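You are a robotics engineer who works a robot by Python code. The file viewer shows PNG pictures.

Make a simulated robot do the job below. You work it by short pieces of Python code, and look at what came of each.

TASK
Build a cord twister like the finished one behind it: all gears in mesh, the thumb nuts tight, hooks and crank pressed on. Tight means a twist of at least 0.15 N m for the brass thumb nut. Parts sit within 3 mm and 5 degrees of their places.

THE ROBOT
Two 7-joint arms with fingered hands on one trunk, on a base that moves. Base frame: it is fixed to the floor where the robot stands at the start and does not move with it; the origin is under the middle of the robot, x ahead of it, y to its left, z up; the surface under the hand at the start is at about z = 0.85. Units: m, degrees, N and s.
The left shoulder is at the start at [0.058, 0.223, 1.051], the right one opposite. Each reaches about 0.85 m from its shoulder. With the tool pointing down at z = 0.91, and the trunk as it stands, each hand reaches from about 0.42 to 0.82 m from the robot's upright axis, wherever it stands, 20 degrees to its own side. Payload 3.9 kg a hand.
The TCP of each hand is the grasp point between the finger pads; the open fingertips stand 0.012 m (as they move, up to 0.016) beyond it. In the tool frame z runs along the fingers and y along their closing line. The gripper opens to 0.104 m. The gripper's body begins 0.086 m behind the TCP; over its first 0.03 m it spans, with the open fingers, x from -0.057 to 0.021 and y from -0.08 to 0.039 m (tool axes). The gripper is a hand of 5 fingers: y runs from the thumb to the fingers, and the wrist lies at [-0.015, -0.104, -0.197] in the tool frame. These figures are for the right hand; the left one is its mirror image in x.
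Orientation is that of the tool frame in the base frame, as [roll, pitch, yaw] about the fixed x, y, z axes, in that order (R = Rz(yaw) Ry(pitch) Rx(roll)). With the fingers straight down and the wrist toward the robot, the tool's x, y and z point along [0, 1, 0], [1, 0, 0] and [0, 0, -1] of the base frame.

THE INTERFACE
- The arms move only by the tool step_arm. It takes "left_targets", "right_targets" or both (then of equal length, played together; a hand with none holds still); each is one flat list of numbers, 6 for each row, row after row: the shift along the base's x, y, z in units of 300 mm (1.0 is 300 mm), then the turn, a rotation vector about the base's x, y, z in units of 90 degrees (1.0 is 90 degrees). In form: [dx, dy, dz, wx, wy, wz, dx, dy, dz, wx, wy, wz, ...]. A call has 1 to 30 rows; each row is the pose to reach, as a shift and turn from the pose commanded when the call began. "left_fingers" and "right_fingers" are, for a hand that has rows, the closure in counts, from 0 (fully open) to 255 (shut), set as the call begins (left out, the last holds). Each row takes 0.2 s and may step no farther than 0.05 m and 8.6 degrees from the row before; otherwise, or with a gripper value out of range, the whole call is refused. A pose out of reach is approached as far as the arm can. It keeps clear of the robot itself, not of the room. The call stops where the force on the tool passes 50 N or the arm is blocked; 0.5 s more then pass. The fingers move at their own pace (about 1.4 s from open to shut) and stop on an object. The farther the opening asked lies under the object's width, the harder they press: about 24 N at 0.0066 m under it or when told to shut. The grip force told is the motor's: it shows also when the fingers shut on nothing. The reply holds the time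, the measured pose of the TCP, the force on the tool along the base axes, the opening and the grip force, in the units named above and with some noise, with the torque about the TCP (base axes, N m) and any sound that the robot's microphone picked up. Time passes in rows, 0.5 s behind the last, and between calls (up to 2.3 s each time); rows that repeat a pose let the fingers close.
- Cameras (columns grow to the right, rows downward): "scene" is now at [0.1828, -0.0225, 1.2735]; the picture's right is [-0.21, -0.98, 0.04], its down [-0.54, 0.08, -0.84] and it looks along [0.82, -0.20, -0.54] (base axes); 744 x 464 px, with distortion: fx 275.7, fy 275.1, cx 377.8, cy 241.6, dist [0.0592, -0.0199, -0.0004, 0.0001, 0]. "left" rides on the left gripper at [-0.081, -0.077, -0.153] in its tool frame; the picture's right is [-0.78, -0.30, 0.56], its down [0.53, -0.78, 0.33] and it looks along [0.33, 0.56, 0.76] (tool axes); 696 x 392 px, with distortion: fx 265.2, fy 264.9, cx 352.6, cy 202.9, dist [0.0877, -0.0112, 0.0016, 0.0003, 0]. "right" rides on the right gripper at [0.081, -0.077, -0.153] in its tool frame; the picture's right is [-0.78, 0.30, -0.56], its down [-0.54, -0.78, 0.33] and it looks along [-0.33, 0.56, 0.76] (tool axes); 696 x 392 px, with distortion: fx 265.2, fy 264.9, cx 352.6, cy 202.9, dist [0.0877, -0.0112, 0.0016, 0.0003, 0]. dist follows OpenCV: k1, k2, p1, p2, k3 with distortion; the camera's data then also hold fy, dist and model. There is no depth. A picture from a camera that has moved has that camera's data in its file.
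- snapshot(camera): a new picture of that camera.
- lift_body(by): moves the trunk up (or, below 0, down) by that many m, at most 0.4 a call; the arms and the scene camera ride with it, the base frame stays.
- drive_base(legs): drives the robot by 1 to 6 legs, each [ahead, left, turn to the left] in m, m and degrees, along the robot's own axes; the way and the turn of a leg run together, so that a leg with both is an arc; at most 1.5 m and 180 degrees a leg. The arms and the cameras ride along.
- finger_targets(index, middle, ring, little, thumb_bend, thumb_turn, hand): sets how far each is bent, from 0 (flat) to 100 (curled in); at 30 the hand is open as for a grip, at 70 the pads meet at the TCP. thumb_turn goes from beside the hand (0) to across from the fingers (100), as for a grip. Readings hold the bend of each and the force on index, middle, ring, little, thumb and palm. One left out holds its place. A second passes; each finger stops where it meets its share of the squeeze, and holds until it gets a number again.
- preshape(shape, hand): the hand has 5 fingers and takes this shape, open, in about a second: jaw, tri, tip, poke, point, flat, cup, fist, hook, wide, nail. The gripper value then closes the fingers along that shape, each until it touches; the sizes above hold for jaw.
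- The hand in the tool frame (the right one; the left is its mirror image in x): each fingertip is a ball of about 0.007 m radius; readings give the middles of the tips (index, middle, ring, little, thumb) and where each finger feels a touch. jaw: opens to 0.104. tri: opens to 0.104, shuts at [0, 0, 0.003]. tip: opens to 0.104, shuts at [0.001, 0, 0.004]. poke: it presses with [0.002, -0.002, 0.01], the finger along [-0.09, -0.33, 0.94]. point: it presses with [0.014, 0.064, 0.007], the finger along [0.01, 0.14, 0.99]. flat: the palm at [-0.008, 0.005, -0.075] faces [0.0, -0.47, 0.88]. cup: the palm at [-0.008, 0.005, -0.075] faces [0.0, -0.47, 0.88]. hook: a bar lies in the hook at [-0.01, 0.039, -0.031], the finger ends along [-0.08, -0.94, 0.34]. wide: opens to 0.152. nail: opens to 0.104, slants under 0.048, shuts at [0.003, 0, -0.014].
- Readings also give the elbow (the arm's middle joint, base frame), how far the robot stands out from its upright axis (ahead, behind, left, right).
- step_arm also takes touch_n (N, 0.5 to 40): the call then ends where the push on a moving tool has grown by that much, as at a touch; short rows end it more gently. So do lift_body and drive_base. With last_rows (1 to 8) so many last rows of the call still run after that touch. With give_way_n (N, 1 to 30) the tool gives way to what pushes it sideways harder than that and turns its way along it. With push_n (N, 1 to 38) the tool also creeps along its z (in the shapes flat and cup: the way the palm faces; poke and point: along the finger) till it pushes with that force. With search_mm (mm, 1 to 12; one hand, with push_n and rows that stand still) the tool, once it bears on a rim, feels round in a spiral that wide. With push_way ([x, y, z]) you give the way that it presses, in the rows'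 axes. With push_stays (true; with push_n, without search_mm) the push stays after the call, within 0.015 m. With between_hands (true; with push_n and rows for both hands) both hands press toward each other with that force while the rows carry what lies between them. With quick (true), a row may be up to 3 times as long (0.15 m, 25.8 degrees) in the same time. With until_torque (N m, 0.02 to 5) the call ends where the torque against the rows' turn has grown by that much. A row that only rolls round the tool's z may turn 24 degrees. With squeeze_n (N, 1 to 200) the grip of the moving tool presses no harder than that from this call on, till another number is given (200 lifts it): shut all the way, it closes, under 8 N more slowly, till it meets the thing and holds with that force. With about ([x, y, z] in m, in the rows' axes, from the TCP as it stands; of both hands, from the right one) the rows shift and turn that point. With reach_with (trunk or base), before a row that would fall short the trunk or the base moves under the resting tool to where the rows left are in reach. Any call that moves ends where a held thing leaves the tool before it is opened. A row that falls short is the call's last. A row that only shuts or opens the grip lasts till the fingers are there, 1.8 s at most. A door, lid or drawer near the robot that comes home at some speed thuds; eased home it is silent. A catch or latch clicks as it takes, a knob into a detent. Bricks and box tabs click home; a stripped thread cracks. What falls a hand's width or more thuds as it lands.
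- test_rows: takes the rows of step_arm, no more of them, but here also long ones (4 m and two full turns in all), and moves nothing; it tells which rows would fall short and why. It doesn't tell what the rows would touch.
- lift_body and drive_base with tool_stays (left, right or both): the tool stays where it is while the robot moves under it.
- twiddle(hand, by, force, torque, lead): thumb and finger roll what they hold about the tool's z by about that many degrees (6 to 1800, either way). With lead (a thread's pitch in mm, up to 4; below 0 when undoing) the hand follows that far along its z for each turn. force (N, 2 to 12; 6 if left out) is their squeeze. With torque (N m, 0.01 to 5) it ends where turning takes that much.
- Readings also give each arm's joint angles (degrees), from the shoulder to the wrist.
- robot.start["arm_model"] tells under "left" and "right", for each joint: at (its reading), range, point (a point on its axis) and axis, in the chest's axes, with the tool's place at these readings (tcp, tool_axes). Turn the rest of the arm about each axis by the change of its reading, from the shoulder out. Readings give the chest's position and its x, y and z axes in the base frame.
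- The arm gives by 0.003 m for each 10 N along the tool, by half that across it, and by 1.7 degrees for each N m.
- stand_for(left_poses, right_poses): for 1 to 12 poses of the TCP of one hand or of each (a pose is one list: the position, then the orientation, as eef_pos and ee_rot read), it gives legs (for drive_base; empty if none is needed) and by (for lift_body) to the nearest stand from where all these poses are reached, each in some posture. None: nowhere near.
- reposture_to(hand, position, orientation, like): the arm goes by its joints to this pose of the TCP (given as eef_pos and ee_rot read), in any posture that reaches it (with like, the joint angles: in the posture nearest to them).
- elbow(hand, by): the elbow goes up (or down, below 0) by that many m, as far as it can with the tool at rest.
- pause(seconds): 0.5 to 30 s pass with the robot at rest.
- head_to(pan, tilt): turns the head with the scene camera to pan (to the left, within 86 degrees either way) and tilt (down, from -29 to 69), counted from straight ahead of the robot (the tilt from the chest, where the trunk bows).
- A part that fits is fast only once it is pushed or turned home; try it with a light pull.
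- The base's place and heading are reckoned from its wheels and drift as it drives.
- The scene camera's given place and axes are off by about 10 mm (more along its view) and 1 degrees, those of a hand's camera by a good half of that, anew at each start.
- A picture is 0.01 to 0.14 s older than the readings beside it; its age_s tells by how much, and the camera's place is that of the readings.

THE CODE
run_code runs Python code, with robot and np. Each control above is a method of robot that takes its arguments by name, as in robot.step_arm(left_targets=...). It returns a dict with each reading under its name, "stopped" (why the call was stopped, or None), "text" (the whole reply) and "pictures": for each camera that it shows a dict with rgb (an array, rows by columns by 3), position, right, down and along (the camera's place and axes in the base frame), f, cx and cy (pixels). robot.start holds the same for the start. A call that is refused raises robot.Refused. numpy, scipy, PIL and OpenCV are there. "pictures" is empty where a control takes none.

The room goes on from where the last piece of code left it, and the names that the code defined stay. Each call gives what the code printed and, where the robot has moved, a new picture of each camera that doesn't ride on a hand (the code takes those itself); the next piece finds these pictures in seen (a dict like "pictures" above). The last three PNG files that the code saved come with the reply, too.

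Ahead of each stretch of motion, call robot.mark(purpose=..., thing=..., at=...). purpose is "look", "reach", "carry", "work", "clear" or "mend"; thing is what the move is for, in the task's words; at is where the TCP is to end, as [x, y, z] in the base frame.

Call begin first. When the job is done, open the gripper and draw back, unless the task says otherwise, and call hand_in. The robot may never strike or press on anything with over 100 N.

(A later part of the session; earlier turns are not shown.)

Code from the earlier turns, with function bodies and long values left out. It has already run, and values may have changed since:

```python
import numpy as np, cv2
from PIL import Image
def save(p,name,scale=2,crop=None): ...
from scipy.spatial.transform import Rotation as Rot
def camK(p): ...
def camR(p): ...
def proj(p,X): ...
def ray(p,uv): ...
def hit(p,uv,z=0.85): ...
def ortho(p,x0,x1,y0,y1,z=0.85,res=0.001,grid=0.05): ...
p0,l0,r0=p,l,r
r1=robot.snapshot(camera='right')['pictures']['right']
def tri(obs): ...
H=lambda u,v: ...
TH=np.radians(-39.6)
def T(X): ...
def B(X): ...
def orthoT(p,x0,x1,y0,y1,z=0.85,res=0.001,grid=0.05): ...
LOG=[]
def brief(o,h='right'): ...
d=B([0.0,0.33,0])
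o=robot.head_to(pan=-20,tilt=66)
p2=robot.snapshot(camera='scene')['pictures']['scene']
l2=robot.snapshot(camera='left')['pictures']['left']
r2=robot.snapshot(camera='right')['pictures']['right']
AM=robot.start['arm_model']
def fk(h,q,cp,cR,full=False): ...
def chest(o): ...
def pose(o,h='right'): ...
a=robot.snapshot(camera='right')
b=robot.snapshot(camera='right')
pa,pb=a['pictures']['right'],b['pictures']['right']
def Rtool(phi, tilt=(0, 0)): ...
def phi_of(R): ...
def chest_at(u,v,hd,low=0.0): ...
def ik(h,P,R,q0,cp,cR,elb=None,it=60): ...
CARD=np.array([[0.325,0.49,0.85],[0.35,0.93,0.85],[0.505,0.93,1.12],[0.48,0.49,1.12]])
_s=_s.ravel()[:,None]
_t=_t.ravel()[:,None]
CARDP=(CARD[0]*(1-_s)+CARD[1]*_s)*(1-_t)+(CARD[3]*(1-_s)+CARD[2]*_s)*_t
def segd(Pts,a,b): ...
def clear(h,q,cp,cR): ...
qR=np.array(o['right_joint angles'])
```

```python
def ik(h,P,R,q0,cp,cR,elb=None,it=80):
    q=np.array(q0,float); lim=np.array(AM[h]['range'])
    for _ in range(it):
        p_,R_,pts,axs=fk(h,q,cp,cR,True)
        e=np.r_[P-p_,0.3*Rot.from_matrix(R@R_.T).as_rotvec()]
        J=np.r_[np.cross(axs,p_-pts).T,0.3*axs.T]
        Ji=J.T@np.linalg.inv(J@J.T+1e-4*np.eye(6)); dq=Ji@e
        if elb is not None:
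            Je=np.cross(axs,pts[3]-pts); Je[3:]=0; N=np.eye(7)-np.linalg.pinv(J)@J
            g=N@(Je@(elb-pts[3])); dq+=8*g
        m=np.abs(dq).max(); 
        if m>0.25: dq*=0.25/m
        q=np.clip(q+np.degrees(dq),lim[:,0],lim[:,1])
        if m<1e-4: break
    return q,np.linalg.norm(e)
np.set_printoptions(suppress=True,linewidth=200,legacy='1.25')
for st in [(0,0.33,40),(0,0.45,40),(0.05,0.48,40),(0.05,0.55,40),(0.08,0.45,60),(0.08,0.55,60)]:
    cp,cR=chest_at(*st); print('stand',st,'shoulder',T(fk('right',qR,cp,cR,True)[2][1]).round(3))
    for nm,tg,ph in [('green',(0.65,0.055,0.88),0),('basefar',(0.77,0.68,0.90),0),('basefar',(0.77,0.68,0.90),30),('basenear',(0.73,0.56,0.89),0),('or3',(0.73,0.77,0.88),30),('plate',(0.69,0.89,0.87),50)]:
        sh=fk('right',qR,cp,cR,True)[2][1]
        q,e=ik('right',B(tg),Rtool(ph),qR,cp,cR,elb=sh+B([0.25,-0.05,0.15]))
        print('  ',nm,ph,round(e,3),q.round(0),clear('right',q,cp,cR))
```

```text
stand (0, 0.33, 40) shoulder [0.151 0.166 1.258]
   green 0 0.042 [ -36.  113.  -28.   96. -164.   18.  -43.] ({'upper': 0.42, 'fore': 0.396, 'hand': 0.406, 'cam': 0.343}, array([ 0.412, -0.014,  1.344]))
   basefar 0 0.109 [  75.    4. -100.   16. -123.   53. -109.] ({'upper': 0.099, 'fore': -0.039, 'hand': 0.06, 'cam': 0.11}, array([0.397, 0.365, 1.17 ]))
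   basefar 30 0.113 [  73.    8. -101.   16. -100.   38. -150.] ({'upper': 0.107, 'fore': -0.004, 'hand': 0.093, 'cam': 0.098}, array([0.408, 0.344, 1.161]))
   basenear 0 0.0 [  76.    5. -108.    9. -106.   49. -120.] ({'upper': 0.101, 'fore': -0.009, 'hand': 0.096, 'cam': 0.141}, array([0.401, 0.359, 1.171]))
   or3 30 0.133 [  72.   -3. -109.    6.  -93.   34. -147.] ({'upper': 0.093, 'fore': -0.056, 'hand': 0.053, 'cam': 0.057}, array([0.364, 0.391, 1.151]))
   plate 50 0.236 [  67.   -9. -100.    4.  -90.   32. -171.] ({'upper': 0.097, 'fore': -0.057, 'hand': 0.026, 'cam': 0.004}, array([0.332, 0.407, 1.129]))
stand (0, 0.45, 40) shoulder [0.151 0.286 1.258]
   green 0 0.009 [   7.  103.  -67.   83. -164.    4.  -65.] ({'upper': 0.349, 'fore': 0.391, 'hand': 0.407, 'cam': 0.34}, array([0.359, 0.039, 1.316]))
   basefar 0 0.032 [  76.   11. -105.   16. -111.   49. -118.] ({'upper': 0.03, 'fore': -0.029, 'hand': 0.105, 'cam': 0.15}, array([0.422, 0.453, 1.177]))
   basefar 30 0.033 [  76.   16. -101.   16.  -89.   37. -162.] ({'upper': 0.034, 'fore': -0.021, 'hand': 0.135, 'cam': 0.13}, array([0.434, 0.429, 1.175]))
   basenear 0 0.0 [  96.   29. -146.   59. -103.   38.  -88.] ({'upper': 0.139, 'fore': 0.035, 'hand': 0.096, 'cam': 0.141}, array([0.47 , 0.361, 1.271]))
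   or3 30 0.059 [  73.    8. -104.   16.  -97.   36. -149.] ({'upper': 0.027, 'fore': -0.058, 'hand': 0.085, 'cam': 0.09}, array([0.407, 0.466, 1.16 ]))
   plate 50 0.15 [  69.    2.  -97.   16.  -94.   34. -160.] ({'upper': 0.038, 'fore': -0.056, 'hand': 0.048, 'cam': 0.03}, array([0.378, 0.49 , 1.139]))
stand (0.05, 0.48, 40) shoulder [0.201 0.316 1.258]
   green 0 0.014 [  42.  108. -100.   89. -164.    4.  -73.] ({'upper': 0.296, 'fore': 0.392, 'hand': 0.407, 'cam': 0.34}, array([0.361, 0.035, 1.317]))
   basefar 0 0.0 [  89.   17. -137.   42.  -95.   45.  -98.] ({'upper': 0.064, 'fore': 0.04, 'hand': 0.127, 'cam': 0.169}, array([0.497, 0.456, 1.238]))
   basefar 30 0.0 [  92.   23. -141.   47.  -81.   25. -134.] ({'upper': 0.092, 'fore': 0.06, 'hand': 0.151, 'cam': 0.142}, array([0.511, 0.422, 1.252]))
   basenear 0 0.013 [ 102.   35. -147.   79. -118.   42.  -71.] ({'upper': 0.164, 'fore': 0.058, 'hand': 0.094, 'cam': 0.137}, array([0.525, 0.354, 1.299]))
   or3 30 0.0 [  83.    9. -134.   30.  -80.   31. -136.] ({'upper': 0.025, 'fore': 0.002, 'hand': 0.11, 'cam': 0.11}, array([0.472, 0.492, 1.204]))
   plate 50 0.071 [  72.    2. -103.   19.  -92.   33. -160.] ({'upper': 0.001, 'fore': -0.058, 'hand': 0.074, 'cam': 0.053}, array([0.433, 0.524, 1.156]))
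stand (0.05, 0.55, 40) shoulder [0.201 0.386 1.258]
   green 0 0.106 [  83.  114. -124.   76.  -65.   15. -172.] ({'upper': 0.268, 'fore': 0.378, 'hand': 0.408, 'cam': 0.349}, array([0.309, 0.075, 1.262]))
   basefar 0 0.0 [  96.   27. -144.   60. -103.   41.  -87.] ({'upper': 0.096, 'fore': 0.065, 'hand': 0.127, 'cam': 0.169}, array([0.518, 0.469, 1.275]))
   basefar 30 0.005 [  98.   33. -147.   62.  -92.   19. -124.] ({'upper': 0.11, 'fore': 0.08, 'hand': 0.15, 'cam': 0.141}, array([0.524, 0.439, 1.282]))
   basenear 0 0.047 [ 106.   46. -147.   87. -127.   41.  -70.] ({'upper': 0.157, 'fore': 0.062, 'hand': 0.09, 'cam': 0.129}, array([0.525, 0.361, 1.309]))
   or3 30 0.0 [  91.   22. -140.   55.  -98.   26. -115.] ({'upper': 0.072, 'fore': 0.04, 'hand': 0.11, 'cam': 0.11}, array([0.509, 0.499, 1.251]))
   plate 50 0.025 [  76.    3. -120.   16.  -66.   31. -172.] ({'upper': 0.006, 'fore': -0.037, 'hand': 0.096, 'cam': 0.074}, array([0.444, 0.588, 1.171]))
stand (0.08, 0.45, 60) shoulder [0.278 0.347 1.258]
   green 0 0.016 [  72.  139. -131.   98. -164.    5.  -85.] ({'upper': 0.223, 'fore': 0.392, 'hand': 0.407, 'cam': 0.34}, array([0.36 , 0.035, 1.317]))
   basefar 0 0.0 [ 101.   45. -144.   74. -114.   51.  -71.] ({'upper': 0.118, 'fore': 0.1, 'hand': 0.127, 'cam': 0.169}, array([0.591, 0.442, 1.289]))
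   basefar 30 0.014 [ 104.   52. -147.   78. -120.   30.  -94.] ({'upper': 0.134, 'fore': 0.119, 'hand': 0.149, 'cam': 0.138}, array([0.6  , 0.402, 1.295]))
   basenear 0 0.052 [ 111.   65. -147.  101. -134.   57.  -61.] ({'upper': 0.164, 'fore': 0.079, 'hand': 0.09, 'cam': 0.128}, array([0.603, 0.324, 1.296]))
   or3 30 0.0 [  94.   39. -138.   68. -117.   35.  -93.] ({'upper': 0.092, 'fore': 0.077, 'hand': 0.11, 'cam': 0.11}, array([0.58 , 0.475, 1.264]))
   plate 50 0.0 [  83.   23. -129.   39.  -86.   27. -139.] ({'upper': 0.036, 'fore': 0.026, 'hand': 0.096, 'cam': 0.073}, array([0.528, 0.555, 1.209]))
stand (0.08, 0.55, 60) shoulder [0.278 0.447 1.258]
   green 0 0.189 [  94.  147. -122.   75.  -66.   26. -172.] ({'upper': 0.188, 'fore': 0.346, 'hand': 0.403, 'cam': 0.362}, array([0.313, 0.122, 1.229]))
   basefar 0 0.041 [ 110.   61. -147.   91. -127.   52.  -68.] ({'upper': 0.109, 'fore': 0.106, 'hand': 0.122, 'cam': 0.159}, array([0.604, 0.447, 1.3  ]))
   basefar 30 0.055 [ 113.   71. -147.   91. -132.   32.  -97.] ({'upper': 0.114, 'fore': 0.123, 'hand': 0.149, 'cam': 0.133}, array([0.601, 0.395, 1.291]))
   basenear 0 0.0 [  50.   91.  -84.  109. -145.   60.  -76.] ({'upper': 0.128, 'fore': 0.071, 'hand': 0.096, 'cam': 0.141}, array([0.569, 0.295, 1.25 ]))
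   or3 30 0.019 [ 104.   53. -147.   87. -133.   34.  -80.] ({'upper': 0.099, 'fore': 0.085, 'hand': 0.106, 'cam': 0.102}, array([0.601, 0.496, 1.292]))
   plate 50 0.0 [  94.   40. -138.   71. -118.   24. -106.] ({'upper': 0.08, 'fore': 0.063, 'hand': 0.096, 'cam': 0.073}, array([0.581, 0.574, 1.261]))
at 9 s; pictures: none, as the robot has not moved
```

```python
def _n(a): a=np.array(a,float); return a/np.linalg.norm(a)
def _rot(a,t): return Rot.from_rotvec(a*t).as_matrix()
def sub1(a,p,q):
    p=p-a*(a@p); q=q-a*(a@q); return np.arctan2(a@np.cross(p,q),p@q)
def dec3(a1,a2,a3,R):
    # R = rot(a1,t1) rot(a2,t2) rot(a3,t3)
    p=a3; q=R@a3; c=a1@a2
    al=(c*(a2@p)-a1@q)/(c*c-1); be=(c*(a1@q)-a2@p)/(c*c-1); cr=np.cross(a1,a2)
    g2=(1-al*al-be*be-2*al*be*c)/(cr@cr); out=[]
    if g2<0: return out
    for s in (1,-1):
        z=al*a1+be*a2+s*np.sqrt(g2)*cr; t2=sub1(a2,p,z); t1=sub1(a1,z,q)
        R3=(_rot(a1,t1)@_rot(a2,t2)).T@R; v=_n(np.cross(a3,a2)); out.append(np.degrees([t1,t2,sub1(a3,v,R3@v)]))
    return out
def wrapq(q,lim):
    m=lim.mean(1); return (q-m+180)%360-180+m
def ik_all(h,P,R,cp,cR,step=6,margin=2):
    m=AM[h]; A=[_n(a) for a in m['axis']]; pt=np.array(m['point']); at=np.array(m['at']); lim=np.array(m['range'])
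    Pc=cR.T@(P-cp); Rc=cR.T@R@np.array(m['tool_axes']); u_,_,v_=np.linalg.svd(Rc); Rc=u_@v_
    W=Pc+Rc@(pt[5]-np.array(m['tcp'])); S=pt[1]; D=np.linalg.norm(W-S)
    q4=np.arange(lim[3,0],lim[3,1],0.05); Ws=Rot.from_rotvec(np.outer(np.radians(q4-at[3]),A[3])).apply(pt[5]-pt[3])+pt[3]-S
    ds=np.linalg.norm(Ws,axis=1); i0=ds.argmax()
    if D>ds[i0] or D<ds[-1]: return []
    i=i0+np.abs(ds[i0:]-D).argmin(); w=_n(Ws[i]); t=_n(W-S); R4=_rot(A[3],np.radians(q4[i]-at[3]))
    ax=np.cross(w,t); R0=_rot(_n(ax),np.arctan2(np.linalg.norm(ax),w@t)); out=[]
    for sw in np.arange(0,360,step):
        Rs=_rot(t,np.radians(sw))@R0
        for s in dec3(A[0],A[1],A[2],Rs):
            qa=wrapq(at[:3]+s,lim[:3])
            if (qa<lim[:3,0]+margin).any() or (qa>lim[:3,1]-margin).any(): continue
            for wv in dec3(A[4],A[5],A[6],(Rs@R4).T@Rc):
                qb=wrapq(at[4:]+wv,lim[4:])
                if (qb<lim[4:,0]+margin).any() or (qb>lim[4:,1]-margin).any(): continue
                out.append(np.r_[qa,q4[i],qb])
    return out
TG=[('green',(0.65,0.055,0.88),20),('or1',(0.75,0.18,0.88),20),('basefar',(0.77,0.68,0.90),0),('basenear',(0.73,0.56,0.89),0),('hook',(0.61,0.64,0.87),20),('or3',(0.73,0.77,0.88),30),('plate',(0.69,0.89,0.87),50),('sp',(0.61,1.0,0.87),50),('nut4',(0.775,1.2,0.86),40)]
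for st in [(0.03,0.45,40),(0.05,0.35,60),(0.05,0.5,60),(0.05,0.7,60),(0.05,0.85,60),(0.06,0.3,80),(0.06,0.5,80),(0.06,0.75,80)]:
    cp,cR=chest_at(*st); print('stand',st,'shoulder',T(fk('right',qR,cp,cR,True)[2][1]).round(3))
    for nm,tg,ph in TG:
        S=[q for q in ik_all('right',B(tg),Rtool(ph),cp,cR,step=10) if q[5]>0]
        if not S: continue
        C=[clear('right',q,cp,cR) for q in S]; sc=[min(c[0]['upper'],c[0]['fore']) for c in C]; i=int(np.argmax(sc))
        print('  ',nm,ph,len(S),S[i].round(0),*C[i])
```

```text
stand (0.03, 0.45, 40) shoulder [0.181 0.286 1.258]
   green 20 42 [ 16. 105. -80.  82.  43.  14.  69.] {'upper': 0.327, 'fore': 0.418, 'hand': 0.442, 'cam': 0.367} [0.378 0.03  1.32 ]
   or1 20 21 [-54. 102.   4.  72. -47.   9. 164.] {'upper': 0.315, 'fore': 0.33, 'hand': 0.353, 'cam': 0.286} [0.439 0.084 1.282]
   basenear 0 13 [  96.   33. -139.   69. -114.   45.  -81.] {'upper': 0.157, 'fore': 0.049, 'hand': 0.096, 'cam': 0.141} [0.505 0.337 1.272]
   hook 20 9 [  52.   36.  -67.   85. -154.   71. -109.] {'upper': 0.137, 'fore': -0.022, 'hand': 0.004, 'cam': 0.023} [0.467 0.293 1.097]
stand (0.05, 0.35, 60) shoulder [0.248 0.247 1.258]
   green 20 31 [  14.  114. -108.  101.  106.   34.   21.] {'upper': 0.303, 'fore': 0.409, 'hand': 0.442, 'cam': 0.367} [0.497 0.064 1.369]
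   or1 20 31 [  59.  109. -109.   93. -138.   12. -108.] {'upper': 0.303, 'fore': 0.343, 'hand': 0.353, 'cam': 0.286} [0.482 0.02  1.299]
   basefar 0 24 [  88.   25. -144.   36.  -85.   47.  -96.] {'upper': 0.067, 'fore': 0.045, 'hand': 0.127, 'cam': 0.169} [0.51  0.444 1.234]
   basenear 0 17 [  94.   53. -130.   79. -124.   58.  -72.] {'upper': 0.185, 'fore': 0.072, 'hand': 0.096, 'cam': 0.141} [0.572 0.301 1.259]
   hook 20 10 [  61.   50.  -83.   89. -147.   73.  -88.] {'upper': 0.143, 'fore': -0.006, 'hand': 0.004, 'cam': 0.023} [0.554 0.302 1.153]
stand (0.05, 0.5, 60) shoulder [0.248 0.397 1.258]
   green 20 22 [  63.  123. -144.   73.   48.   32.   61.] {'upper': 0.225, 'fore': 0.362, 'hand': 0.442, 'cam': 0.367} [0.414 0.12  1.319]
   or1 20 39 [  85.  122. -126.   76.  -51.   17.  147.] {'upper': 0.223, 'fore': 0.315, 'hand': 0.353, 'cam': 0.286} [0.415 0.114 1.259]
   basefar 0 18 [ 100.   54. -140.   76. -119.   50.  -77.] {'upper': 0.105, 'fore': 0.091, 'hand': 0.127, 'cam': 0.169} [0.573 0.441 1.279]
   basenear 0 22 [ -55.  124.   -2.   99. -135.   39.  -49.] {'upper': 0.156, 'fore': 0.073, 'hand': 0.096, 'cam': 0.141} [0.564 0.402 1.347]
   hook 20 11 [  29.   72.  -56.  113. -155.   71.  -88.] {'upper': 0.115, 'fore': -0.008, 'hand': 0.004, 'cam': 0.023} [0.547 0.303 1.159]
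   or3 30 22 [  95.   48. -137.   71. -120.   33.  -96.] {'upper': 0.085, 'fore': 0.07, 'hand': 0.11, 'cam': 0.11} [0.566 0.479 1.263]
   plate 50 22 [  88.   30. -138.   49.  -84.   21. -137.] {'upper': 0.058, 'fore': 0.032, 'hand': 0.096, 'cam': 0.073} [0.524 0.573 1.235]
   sp 50 11 [  65.    7.  -40.   20. -154.   45. -157.] {'upper': 0.004, 'fore': -0.055, 'hand': 0.02, 'cam': 0.037} [0.423 0.645 1.134]
stand (0.05, 0.7, 60) shoulder [0.248 0.597 1.258]
   basefar 0 28 [ -47.  125.  -22.   96. -145.   24.  -39.] {'upper': 0.151, 'fore': 0.096, 'hand': 0.127, 'cam': 0.169} [0.557 0.588 1.369]
   basenear 0 34 [133.  52. 135. 105. 160.  28.  19.] {'upper': 0.155, 'fore': 0.07, 'hand': 0.096, 'cam': 0.141} [0.554 0.593 1.378]
   hook 20 21 [129.  52. 145. 124. 161.  49.  -2.] {'upper': 0.15, 'fore': -0.022, 'hand': 0.004, 'cam': 0.023} [0.558 0.605 1.367]
   or3 30 23 [ -53.  117.   -4.   96. -158.   21.  -60.] {'upper': 0.128, 'fore': 0.077, 'hand': 0.11, 'cam': 0.11} [0.566 0.562 1.332]
   plate 50 18 [  93.   68. -132.   89. -133.   26. -113.] {'upper': 0.075, 'fore': 0.06, 'hand': 0.096, 'cam': 0.073} [0.575 0.569 1.254]
   sp 50 13 [  67.   55.  -92.   89. -139.   48. -114.] {'upper': 0.016, 'fore': 0.001, 'hand': 0.02, 'cam': 0.037} [0.565 0.629 1.178]
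stand (0.05, 0.85, 60) shoulder [0.248 0.747 1.258]
   basefar 0 34 [130.  52. 131.  95. 142.  24.  40.] {'upper': 0.153, 'fore': 0.093, 'hand': 0.127, 'cam': 0.169} [0.557 0.744 1.369]
   basenear 0 31 [120.  59. 119.  94. 127.  44.  57.] {'upper': 0.126, 'fore': 0.068, 'hand': 0.096, 'cam': 0.141} [0.568 0.722 1.326]
   hook 20 26 [ 92.  44. 130. 117. 139.  79.  41.] {'upper': 0.074, 'fore': -0.019, 'hand': 0.003, 'cam': 0.023} [0.567 0.825 1.253]
   or3 30 33 [128.  52. 139.  99. 127.  33.  27.] {'upper': 0.15, 'fore': 0.075, 'hand': 0.11, 'cam': 0.11} [0.559 0.753 1.363]
   plate 50 24 [-51. 124. -21. 100. 131.  21.   0.] {'upper': 0.145, 'fore': 0.06, 'hand': 0.096, 'cam': 0.073} [0.562 0.738 1.355]
   sp 50 13 [  95.   76. -134.  110. -152.   37.  -96.] {'upper': 0.074, 'fore': -0.003, 'hand': 0.02, 'cam': 0.037} [0.568 0.671 1.253]
   nut4 40 23 [ 80.  13. 144.  25.  58.  25. 159.] {'upper': 0.028, 'fore': 0.022, 'hand': 0.234, 'cam': 0.293} [0.475 0.974 1.19 ]
stand (0.06, 0.3, 80) shoulder [0.282 0.271 1.258]
   green 20 15 [  63.  143. -144.  103.   95.   17.   11.] {'upper': 0.266, 'fore': 0.428, 'hand': 0.442, 'cam': 0.367} [0.442 0.003 1.358]
   or1 20 25 [  49.  122. -125.   99.  136.   16.   -7.] {'upper': 0.266, 'fore': 0.338, 'hand': 0.353, 'cam': 0.286} [0.54  0.094 1.355]
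   basefar 0 23 [  95.   54. -139.   57. -105.   53.  -80.] {'upper': 0.111, 'fore': 0.086, 'hand': 0.127, 'cam': 0.169} [0.57  0.428 1.26 ]
   basenear 0 22 [  98.   79. -132.   91. -131.   64.  -67.] {'upper': 0.186, 'fore': 0.082, 'hand': 0.096, 'cam': 0.141} [0.609 0.294 1.257]
   hook 20 14 [  70.   70. -100.   99. -142.   70.  -71.] {'upper': 0.142, 'fore': -0.006, 'hand': 0.004, 'cam': 0.023} [0.6   0.336 1.211]
   or3 30 13 [  87.   46. -133.   46. -100.   36. -109.] {'upper': 0.068, 'fore': 0.053, 'hand': 0.11, 'cam': 0.11} [0.546 0.464 1.231]
stand (0.06, 0.5, 80) shoulder [0.282 0.471 1.258]
   green 20 17 [-61.  11.  99.  58. -90.  66. 119.] {'upper': 0.173, 'fore': 0.278, 'hand': 0.442, 'cam': 0.367} [0.313 0.182 1.106]
   or1 20 12 [  81.  143. -138.   70.   -1.   21.  101.] {'upper': 0.172, 'fore': 0.278, 'hand': 0.353, 'cam': 0.286} [0.441 0.185 1.282]
   basefar 0 26 [ -33.  109.  -20.   94. -126.   43.  -59.] {'upper': 0.121, 'fore': 0.106, 'hand': 0.127, 'cam': 0.169} [0.601 0.487 1.334]
   basenear 0 29 [ 168.   65.  122.  111. -153.   37.  -30.] {'upper': 0.141, 'fore': 0.078, 'hand': 0.096, 'cam': 0.141} [0.588 0.454 1.374]
   hook 20 8 [ -61.   64.   29.  125. -161.   70.  -85.] {'upper': 0.09, 'fore': -0.008, 'hand': 0.004, 'cam': 0.023} [0.556 0.311 1.177]
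   or3 30 25 [ -59.  100.   18.   91. -137.   39.  -85.] {'upper': 0.089, 'fore': 0.088, 'hand': 0.11, 'cam': 0.11} [0.609 0.478 1.275]
   plate 50 22 [  95.   66. -136.   77. -125.   27. -105.] {'upper': 0.077, 'fore': 0.068, 'hand': 0.096, 'cam': 0.073} [0.596 0.567 1.256]
   sp 50 22 [  68.   52.  -91.   66. -131.   47. -115.] {'upper': 0.016, 'fore': -0.001, 'hand': 0.02, 'cam': 0.037} [0.558 0.628 1.179]
stand (0.06, 0.75, 80) shoulder [0.282 0.721 1.258]
   basefar 0 29 [150.  61. 106. 104. 152.  29.  33.] {'upper': 0.147, 'fore': 0.102, 'hand': 0.127, 'cam': 0.169} [0.586 0.744 1.379]
   basenear 0 22 [131.  70. 100. 103. 135.  52.  54.] {'upper': 0.115, 'fore': 0.076, 'hand': 0.096, 'cam': 0.141} [0.604 0.739 1.319]
   hook 20 23 [ 83.  56. 135. 124. 146.  87.  43.] {'upper': 0.053, 'fore': -0.013, 'hand': 0.004, 'cam': 0.023} [0.585 0.841 1.224]
   or3 30 31 [159.  64. 110. 107. 140.  32.  11.] {'upper': 0.144, 'fore': 0.083, 'hand': 0.11, 'cam': 0.11} [0.589 0.719 1.374]
   plate 50 34 [160.  68. 129. 107. 150.  23. -19.] {'upper': 0.135, 'fore': 0.069, 'hand': 0.096, 'cam': 0.073} [0.595 0.715 1.355]
   sp 50 18 [ -42.   80.   11.  113. -152.   48. -104.] {'upper': 0.041, 'fore': 0.007, 'hand': 0.02, 'cam': 0.037} [0.596 0.643 1.205]
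   nut4 40 23 [  82.   44. -145.   32.  -58.   22. -148.] {'upper': 0.034, 'fore': 0.03, 'hand': 0.234, 'cam': 0.293} [0.54  0.917 1.209]
at 9 s; pictures: none, as the robot has not moved
```

```python
from scipy.interpolate import PchipInterpolator
from scipy.spatial.transform import Slerp
S={'o':o,'cmd':{h:pose(o,h) for h in ('left','right')}}
def upd(o,sync=False):
    S['o']=o; LOG.append({k:v for k,v in o.items() if k not in('pictures',)})
    if sync or o.get('stopped'):
        S['cmd']={h:pose(o,h) for h in ('left','right')}
    return o
def show(o=None,h='right'):
    o=o or S['o']; P,R=pose(o,h)
    print('T pos',T(P).round(4),'phi %.1f'%phi_of(R),'z',T(R[:,2]).round(3),'F',T(o[h+'_wrist_force']).round(1),'M',T(o[h+'_moment']).round(3),'open',o[h+'_opening'],'grip',o[h+'_grasp_force'],'ff',o[h+'_finger forces'])
    print('  q',o[h+'_joint angles'],'clear',*clear(h,o[h+'_joint angles'],*chest(o)),'chest',T(o['chest position']).round(3),'t',o['t'])
    if o.get('stopped'): print('  STOPPED:',o['stopped'])
    for ln in o['text'].split('\n'):
        if ln.split(':')[0] not in o: print('  >>',ln)
def path(P0,R0,wps,step=0.035,astep=7.0,nmin=2):
    Ps=[P0]+[w[0] for w in wps]; Rs=[R0]+[w[1] for w in wps]; c=[0]
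    for i in range(1,len(Ps)):
        c.append(c[-1]+max(np.linalg.norm(Ps[i]-Ps[i-1])/step,np.degrees(Rot.from_matrix(Rs[i]@Rs[i-1].T).magnitude())/astep,1e-3))
    c=np.array(c); f=PchipInterpolator(c,np.array(Ps)) if len(Ps)>2 else (lambda s:Ps[0]+(Ps[1]-Ps[0])*(np.array(s)/c[-1])[:,None])
    sl=Slerp(c,Rot.from_matrix(Rs)); n=max(nmin,int(np.ceil(c[-1]+1.5)))
    while True:
        w=np.ones(n); 
        if n>=4: w[0]=0.55; w[-1]=0.35; w[-2]=0.75
        s=np.minimum(np.cumsum(w)/w.sum()*c[-1],c[-1]); PP=f(s); RR=sl(s)
        d=np.linalg.norm(np.diff(np.vstack([P0,PP]),axis=0),axis=1); RA=Rot.concatenate([Rot.from_matrix(R0),RR]); a=np.degrees((RA[1:]*RA[:-1].inv()).magnitude())
        if d.max()<min(0.049,step*1.35) and a.max()<8.4: return PP,RR.as_matrix()
        n+=1
def rows_of(P0,R0,PP,RR):
    return [float(x) for P,R in zip(PP,RR) for x in np.r_[(P-P0)/0.3,Rot.from_matrix(R@R0.T).as_rotvec()/(np.pi/2)]]
def go(wps,h='right',fingers=None,step=0.035,astep=7.0,nmin=2,hold=0,test=False,quiet=False,**kw):
    # wps: list of (bench-frame position, phi or R)
    P0,R0=S['cmd'][h]; W=[]; 
    for w in wps:
        R=w[1] if isinstance(w[1],np.ndarray) else (Rtool(w[1]) if w[1] is not None else (W[-1][1] if W else R0)); W.append((B(w[0]),R))
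    PP,RR=path(P0,R0,W,step,astep,nmin)
    if hold: PP=np.vstack([PP]+[PP[-1:]]*hold); RR=np.concatenate([RR]+[RR[-1:]]*hold)
    if test:
        t=robot.test_rows(**{h+'_targets':rows_of(P0,R0,PP[:30],RR[:30])}); print(len(PP),t['text']); return t
    for i in range(0,len(PP),30):
        P0,R0=S['cmd'][h]; a={h+'_targets':rows_of(P0,R0,PP[i:i+30],RR[i:i+30])}
        if fingers is not None and i==0: a[h+'_fingers']=int(fingers)
        o=robot.step_arm(**a,**kw); S['cmd'][h]=(PP[i:i+30][-1],RR[i:i+30][-1]); upd(o,sync=any(k in kw for k in('push_n','give_way_n','reach_with')))
        if o.get('stopped'): break
    if not quiet: show(o,h)
    return o
def mark(purpose,thing,at): robot.mark(purpose=purpose,thing=thing,at=[round(float(x),4) for x in B(at)])
PICS={}
def snap(name,cam='right',n=12):
    ps=[robot.snapshot(camera=cam)['pictures'][cam] for _ in range(n)]
    p=dict(ps[-1]); p['f32']=np.mean([q['rgb'] for q in ps],0).astype(np.float32); p['rgb']=p['f32'].round().astype(np.uint8); p['o']={k:v for k,v in S['o'].items() if k!='pictures'}; p['cam']=cam; p['cmd']=dict(S['cmd']); PICS[name]=p; return p
wp=[((0.52,0.30,1.22),30),((0.645,0.23,0.97),20)]
go(wp,test=True)
mark('reach','the white gear',wp[-1][0])
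o=upd(robot.preshape(shape='tip',hand='right')); print(o['right_fingertips'],o['right_bend'])
o=go(wp,fingers=170); print(o['right_fingertips'],o['right_bend'])
o=upd(robot.head_to(pan=-45,tilt=48))
p=snap('r3'); save(p,'r.png',2.5)
p=snap('s3','scene'); save(p,'a.png',2)
```

```text
16 every row is in reach
right fingertips at the last pose, as now bent (base frame): [[0.699, -0.248, 0.968], [0.695, -0.264, 0.967], [0.689, -0.28, 0.971], [0.682, -0.294, 0.99], [0.587, -0.215, 0.969]]
[[0.0002, 0.0587, 0.0022], [-0.0088, -0.003, -0.0422], [-0.0243, -0.0076, -0.0512], [-0.0372, -0.0083, -0.0574], [-0.0007, -0.0593, 0.0019]] [30.0, 91.0, 92.0, 93.0, 30.0, 97.0]
T pos [0.6453 0.2276 0.9718] phi 20.1 z [ 0.001 -0.003 -1.   ] F [ 0.8 -0.5 -0.2] M [-0.029 -0.011  0.02 ] open 0.0351 grip 0.0 ff [0.0, 0.1, 0.0, 0.0, 0.1, 0.0]
  q [74.7, 87.7, -90.6, 105.9, -125.5, 48.6, -126.1] clear {'upper': 0.422, 'fore': 0.264, 'hand': 0.268, 'cam': 0.192} [ 0.384 -0.062  1.251] chest [-0.024  0.312  1.26 ] t 13.8
[[-0.0001, 0.0243, 0.0038], [-0.0085, -0.0033, -0.0467], [-0.0248, -0.0075, -0.0551], [-0.036, -0.0083, -0.0616], [-0.0002, -0.0244, 0.0032]] [56.0, 93.0, 95.0, 96.0, 56.0, 100.0]
at 15 s; pictures: scene, r.png, a.png
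```

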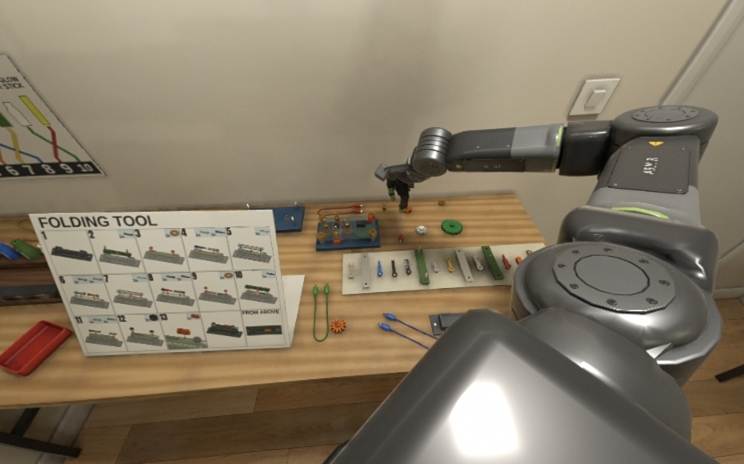

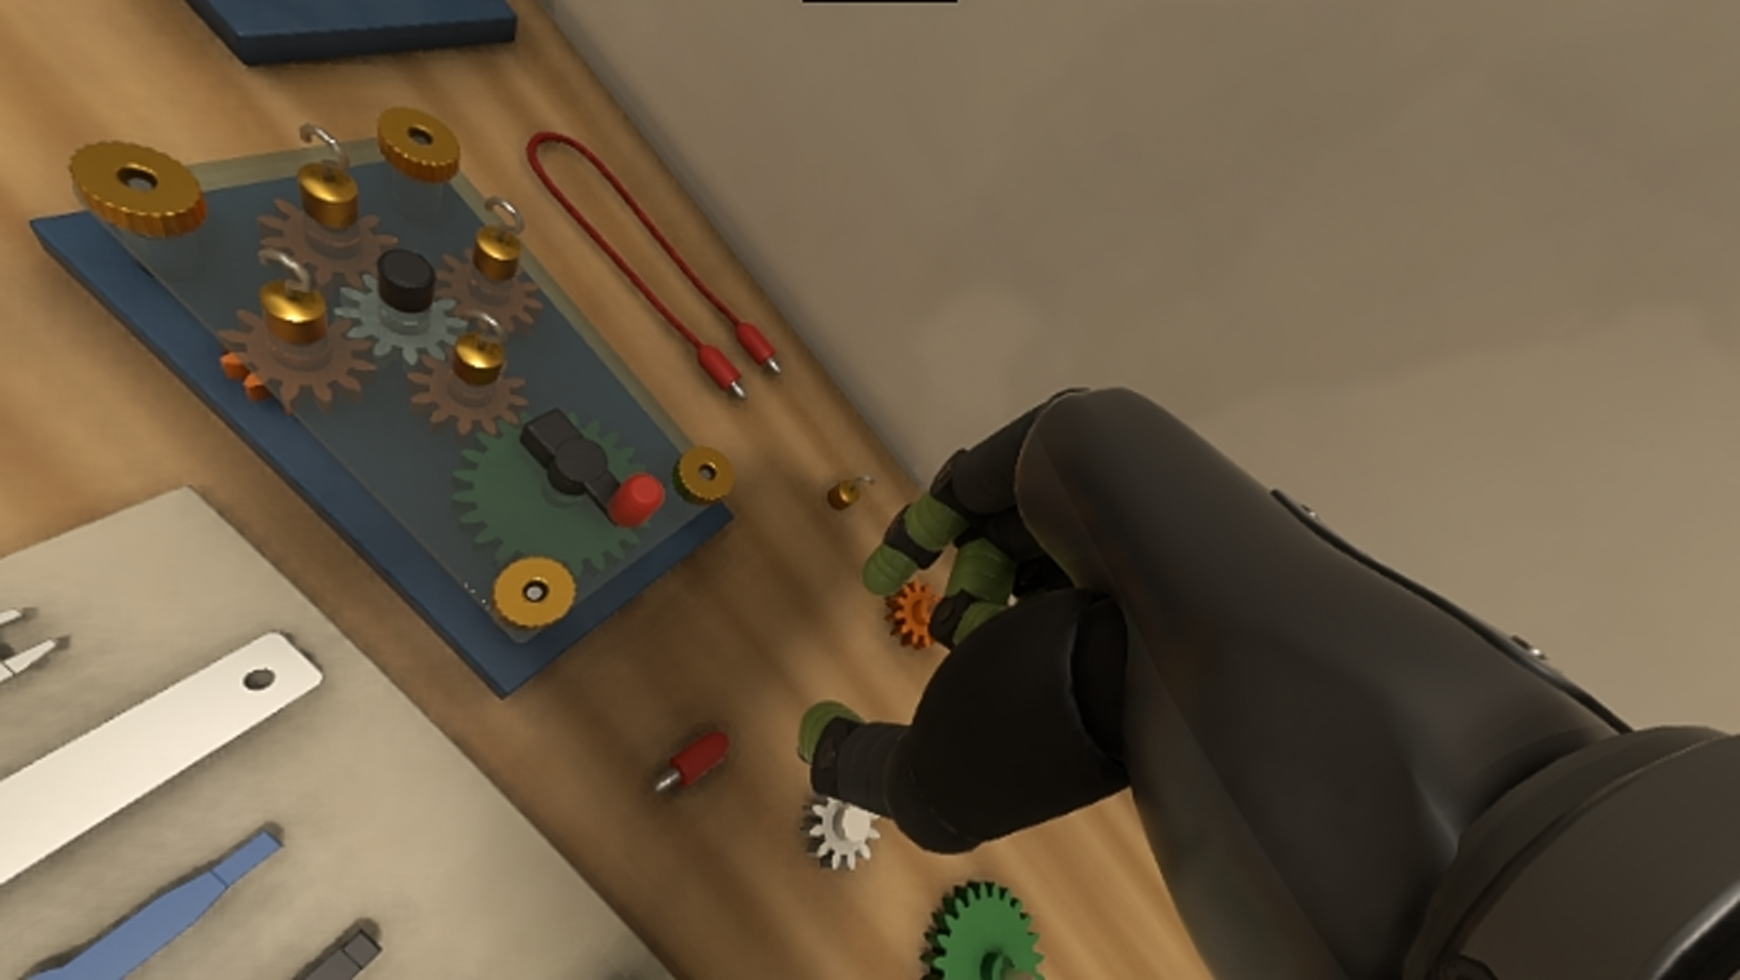

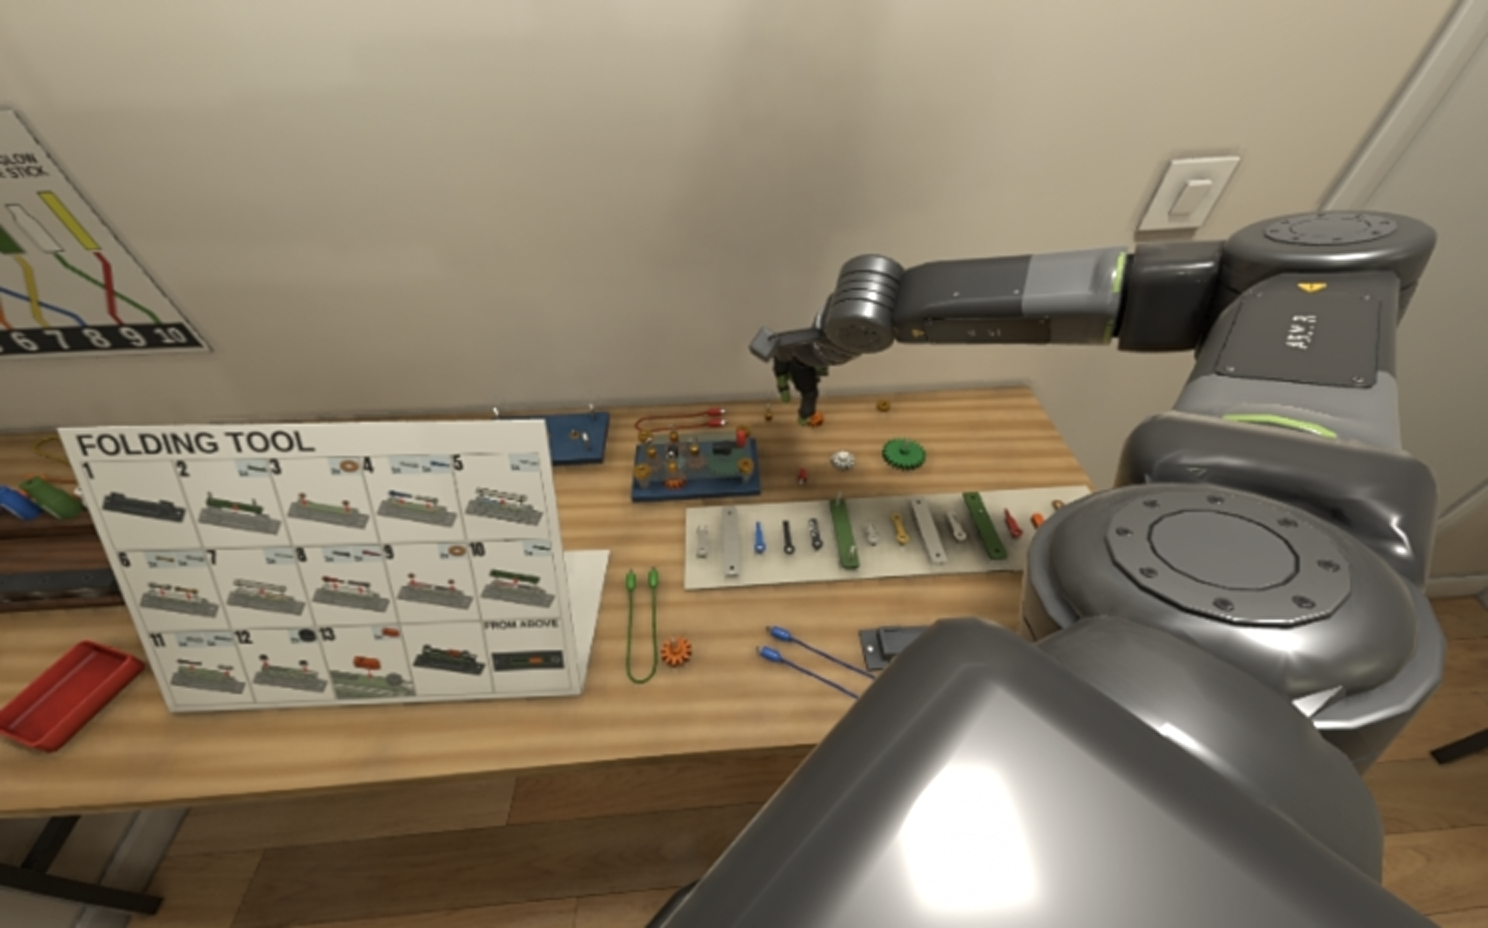

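```python
def zoom(p,crop,scale,name=None,pts=None,circ=None,gamma=1.0,ticks=True):
    x0,y0,x1,y1=crop; src=p.get('f32',p['rgb']).astype(np.float32)
    M=np.array([[1/scale,0,x0],[0,1/scale,y0]],np.float32)
    im=cv2.warpAffine(src,M,(int((x1-x0)*scale),int((y1-y0)*scale)),flags=cv2.INTER_CUBIC|cv2.WARP_INVERSE_MAP)
    im=np.ascontiguousarray((np.clip(im/255,0,1)**gamma*255).astype(np.uint8))
    F=lambda uv:(int(round((uv[0]-x0)*scale*16)),int(round((uv[1]-y0)*scale*16)))
    if pts is not None:
        for uv in pts:
            if abs(uv[0])<5000: cv2.circle(im,F(uv),28,(255,0,255),-1,cv2.LINE_AA,4)
    if circ is not None:
        for c in circ:
            if np.abs(c).max()<5000: cv2.polylines(im,[np.array([F(uv) for uv in c])],False,(0,255,255),1,cv2.LINE_AA,4)
    if ticks:
        st=10 if (x1-x0)<250 else 50
        for x in range(int(np.ceil(x0/st))*st,int(x1),st): cv2.line(im,(int((x-x0)*scale),0),(int((x-x0)*scale),6),(255,255,0),1); cv2.putText(im,str(x),(int((x-x0)*scale)-12,18),0,0.38,(255,255,0),1)
        for y in range(int(np.ceil(y0/st))*st,int(y1),st): cv2.line(im,(0,int((y-y0)*scale)),(6,int((y-y0)*scale)),(255,255,0),1); cv2.putText(im,str(y),(8,int((y-y0)*scale)+4),0,0.38,(255,255,0),1)
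    if name: Image.fromarray(im).save(name)
    return im
def ball(p,C,r):
    d=_n(C-p['position']); a=_n(np.cross(d,[0.3,0.2,1])); b=np.cross(d,a); t=np.linspace(0,2*np.pi,40)[:,None]
    return proj(p,C+r*(a*np.cos(t)+b*np.sin(t)))
p=PICS['r3']; P,R=pose(p['o'])
print('cam in tool',R.T@(p['position']-P),camR(p)@R)
tips=np.array(p['o']['right_fingertips'])@R.T+P
zoom(p,(290,170,430,370),6,'a.png',pts=proj(p,tips),circ=[ball(p,c,0.007) for c in tips],gamma=0.7)
zoom(p,(5,30,305,285),6,'b.png',gamma=0.8);
```

```text
cam in tool [ 0.07895013 -0.07662631 -0.15207651] [[-0.7761767   0.29901717 -0.55510221]
 [-0.53634519 -0.77597727  0.33195348]
 [-0.33148691  0.55538096  0.7626719 ]]
at 15 s; pictures: a.png, b.png
```

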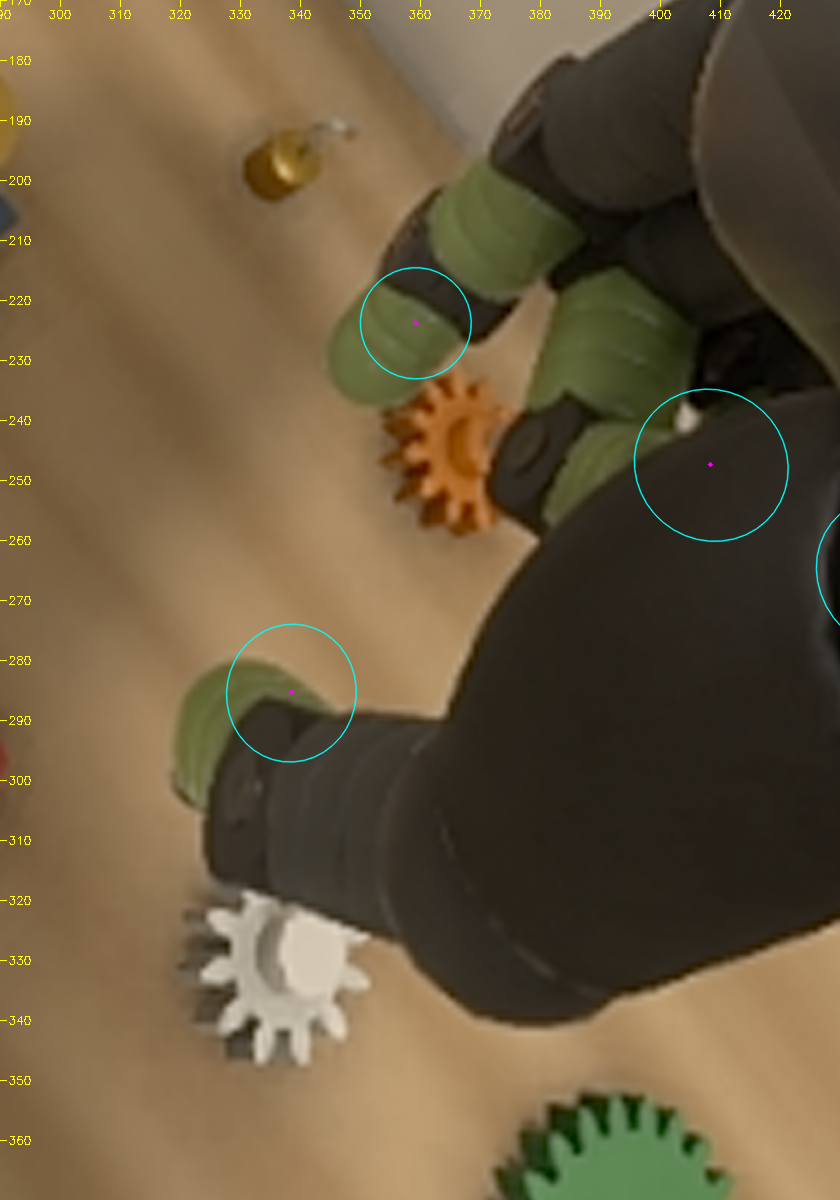

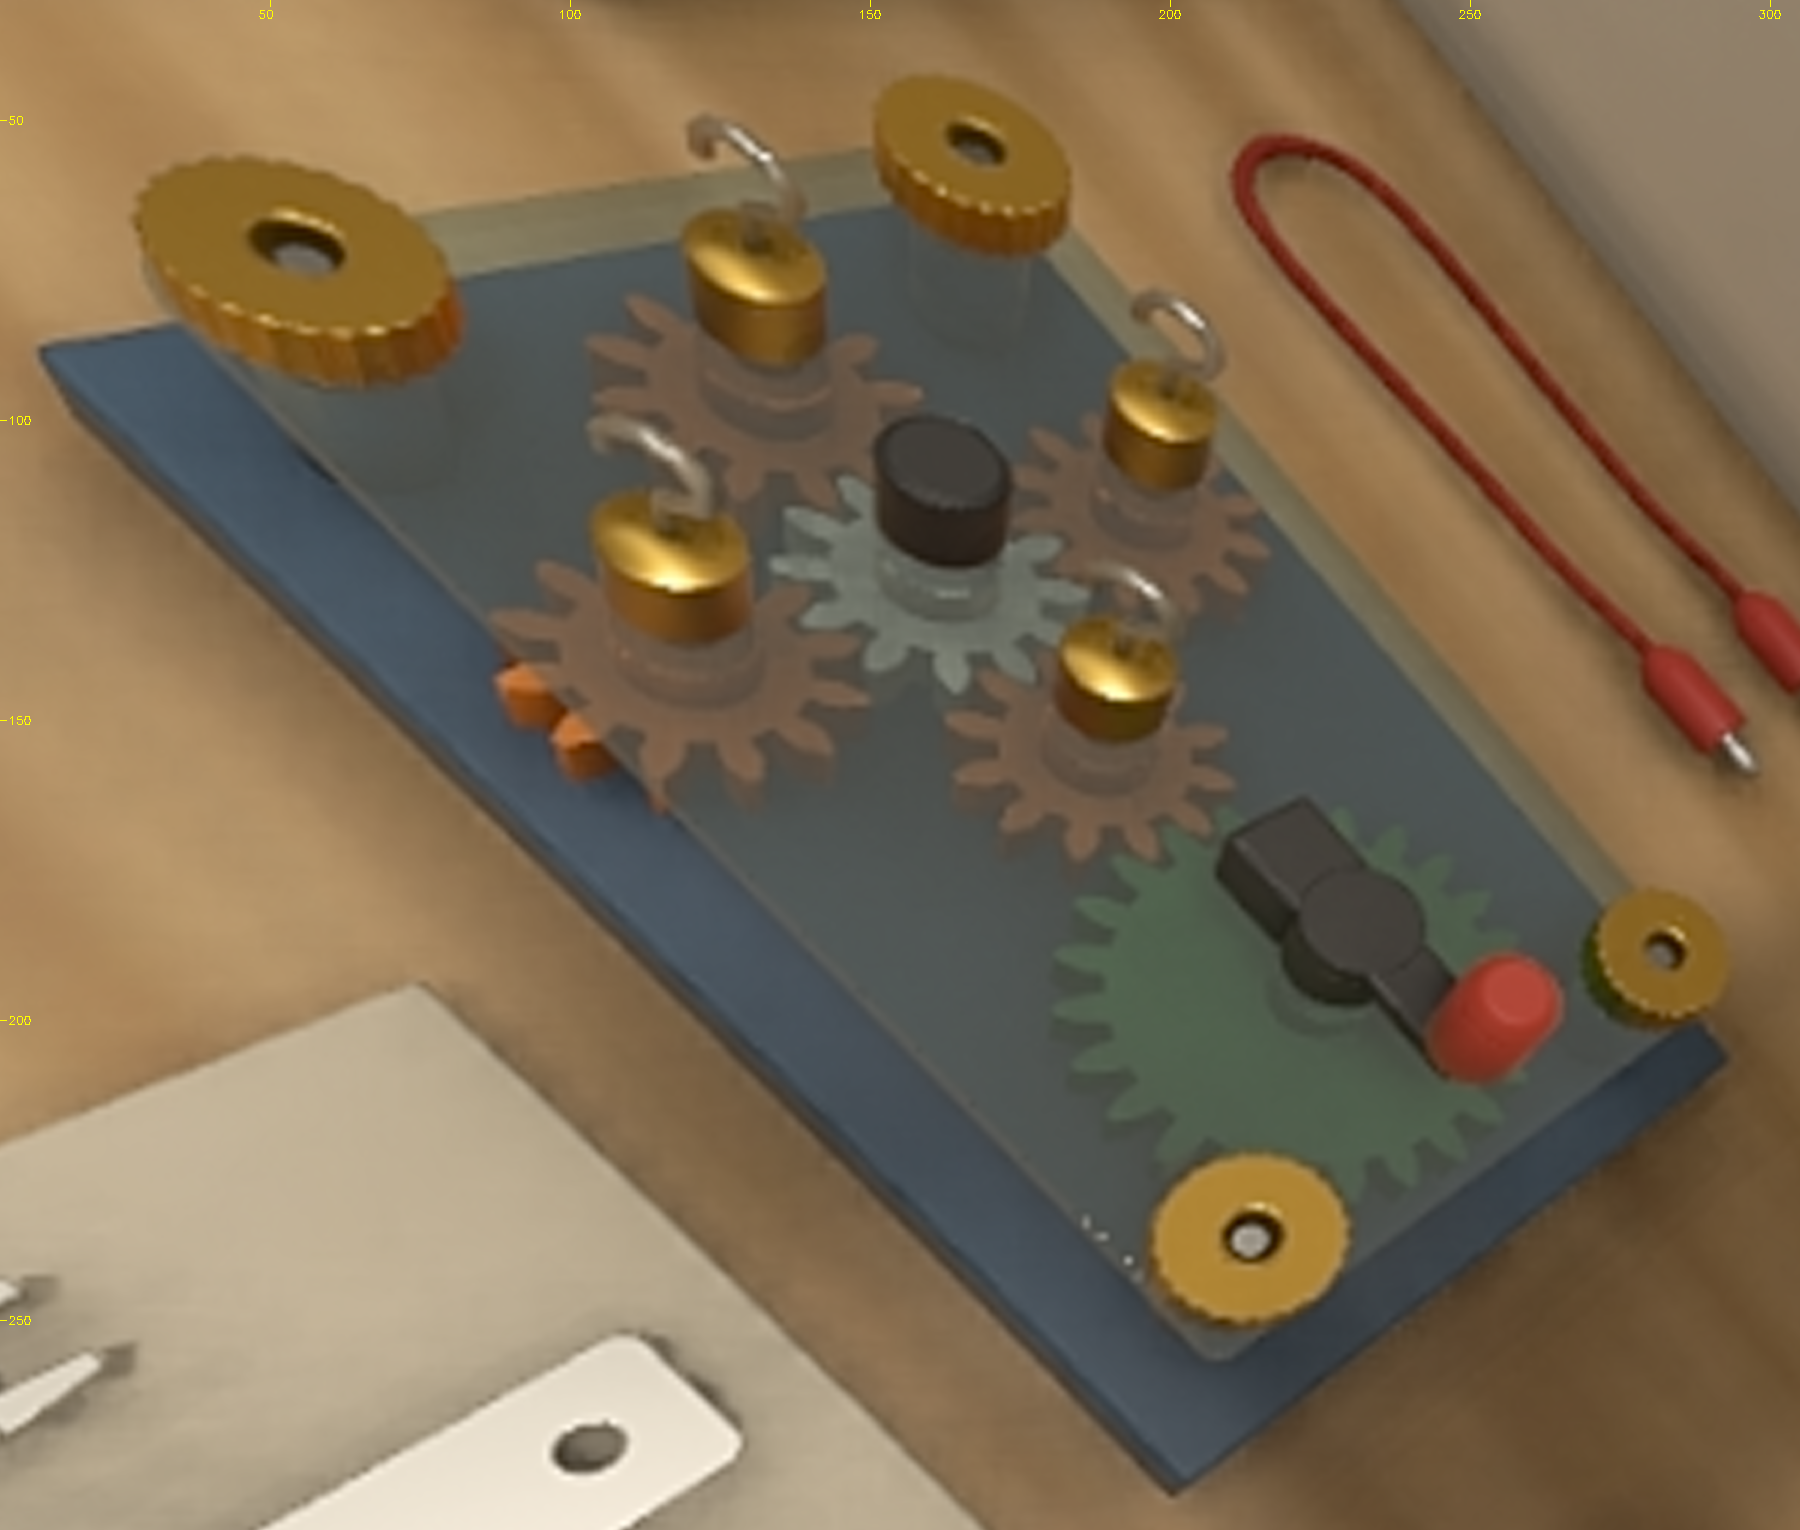

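```python
for o_ in LOG:
    P,R=pose(o_); Pf,Rf=fk('right',o_['right_joint angles'],*chest(o_)); print(o_['t'],T(P).round(4),o_['right_ee_rot'],'fk',T(Pf).round(4),Rot.from_matrix(Rf).as_euler('xyz',degrees=True).round(2),o_['chest position'],o_['robot x, y, heading'])
CT=np.array([0.081,-0.077,-0.153]); CR=camR(PICS['r3'])@pose(PICS['r3']['o'])[1]
for q in (r0,r1,r2,PICS['r3']):
    Rt=camR(q).T@CR; print(T(q['position']-Rt@CT).round(4),Rot.from_matrix(Rt).as_euler('xyz',degrees=True).round(2))
q=robot.snapshot(camera='right')['pictures']['right']; print(q['position'],PICS['r3']['position'])
print(robot.start['text'][-600:])
import os; print(os.listdir('.'))
```

```text
9.5 [0.4436 0.4651 1.3418] [-179.7, 0.1, 90.5] fk [0.4421 0.4645 1.3429] [-179.88   -0.02   90.68] [0.1822, 0.2577, 1.259] [0.2085, 0.2537, 0.5]
13.8 [0.6453 0.2276 0.9718] [180.0, 0.2, 70.5] fk [0.644  0.2278 0.9731] [179.87   0.01  70.6 ] [0.1805, 0.2562, 1.26] [0.2085, 0.2537, 0.5]
15.1 [0.6453 0.2278 0.9718] [180.0, 0.2, 70.5] fk [0.6446 0.2271 0.9731] [179.86   0.04  70.51] [0.1804, 0.2562, 1.26] [0.2085, 0.2537, 0.5]
[0.4491 0.1272 1.143 ] [-179.97    0.07   89.85]
[0.4498 0.1283 1.3418] [-179.83    0.04   89.87]
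[0.4445 0.4638 1.3412] [-179.88    0.12   90.4 ]
[0.6463 0.226  0.9709] [180.    0.2  70.5]
[ 0.5967 -0.1353  1.1236] [ 0.5967 -0.1353  1.1236]
]
right_finger forces: [0.0, 0.0, 0.0, 0.0, 0.0, 0.0]
right_fingertips: [[0.0057, 0.0579, 0.0028], [-0.0113, 0.059, 0.0046], [-0.0283, 0.0588, 0.0007], [-0.0426, 0.057, -0.0191], [-0.0007, -0.0593, 0.0019]]
right_joint angles: [121.2, 43.6, -56.3, 110.7, -92.8, 115.2, -116.9]
right_elbow: [0.2837, -0.4381, 1.1537]
trunk travel left (down, up): [-0.175, 0.216]
robot x, y, heading: [0.0006, 0.0002, 0.1]
stands out: [0.547, 0.424, 0.528, 0.514]
chest position: [0.0208, 0.0003, 1.0577]
chest axes: [[0.9857, 0.0, -0.1683], [0.0, 1.0, -0.0001], [0.1683, 0.0001, 0.9857]]
head pan, tilt: [-12.3, 23.5]
['now.json', '.link', 'r.png', '.new', 'a.png', '.mark', '.shown', 'l.png', 'printed.txt', 'pics', 'b.png']
at 15 s; pictures: none, as the robot has not moved
```

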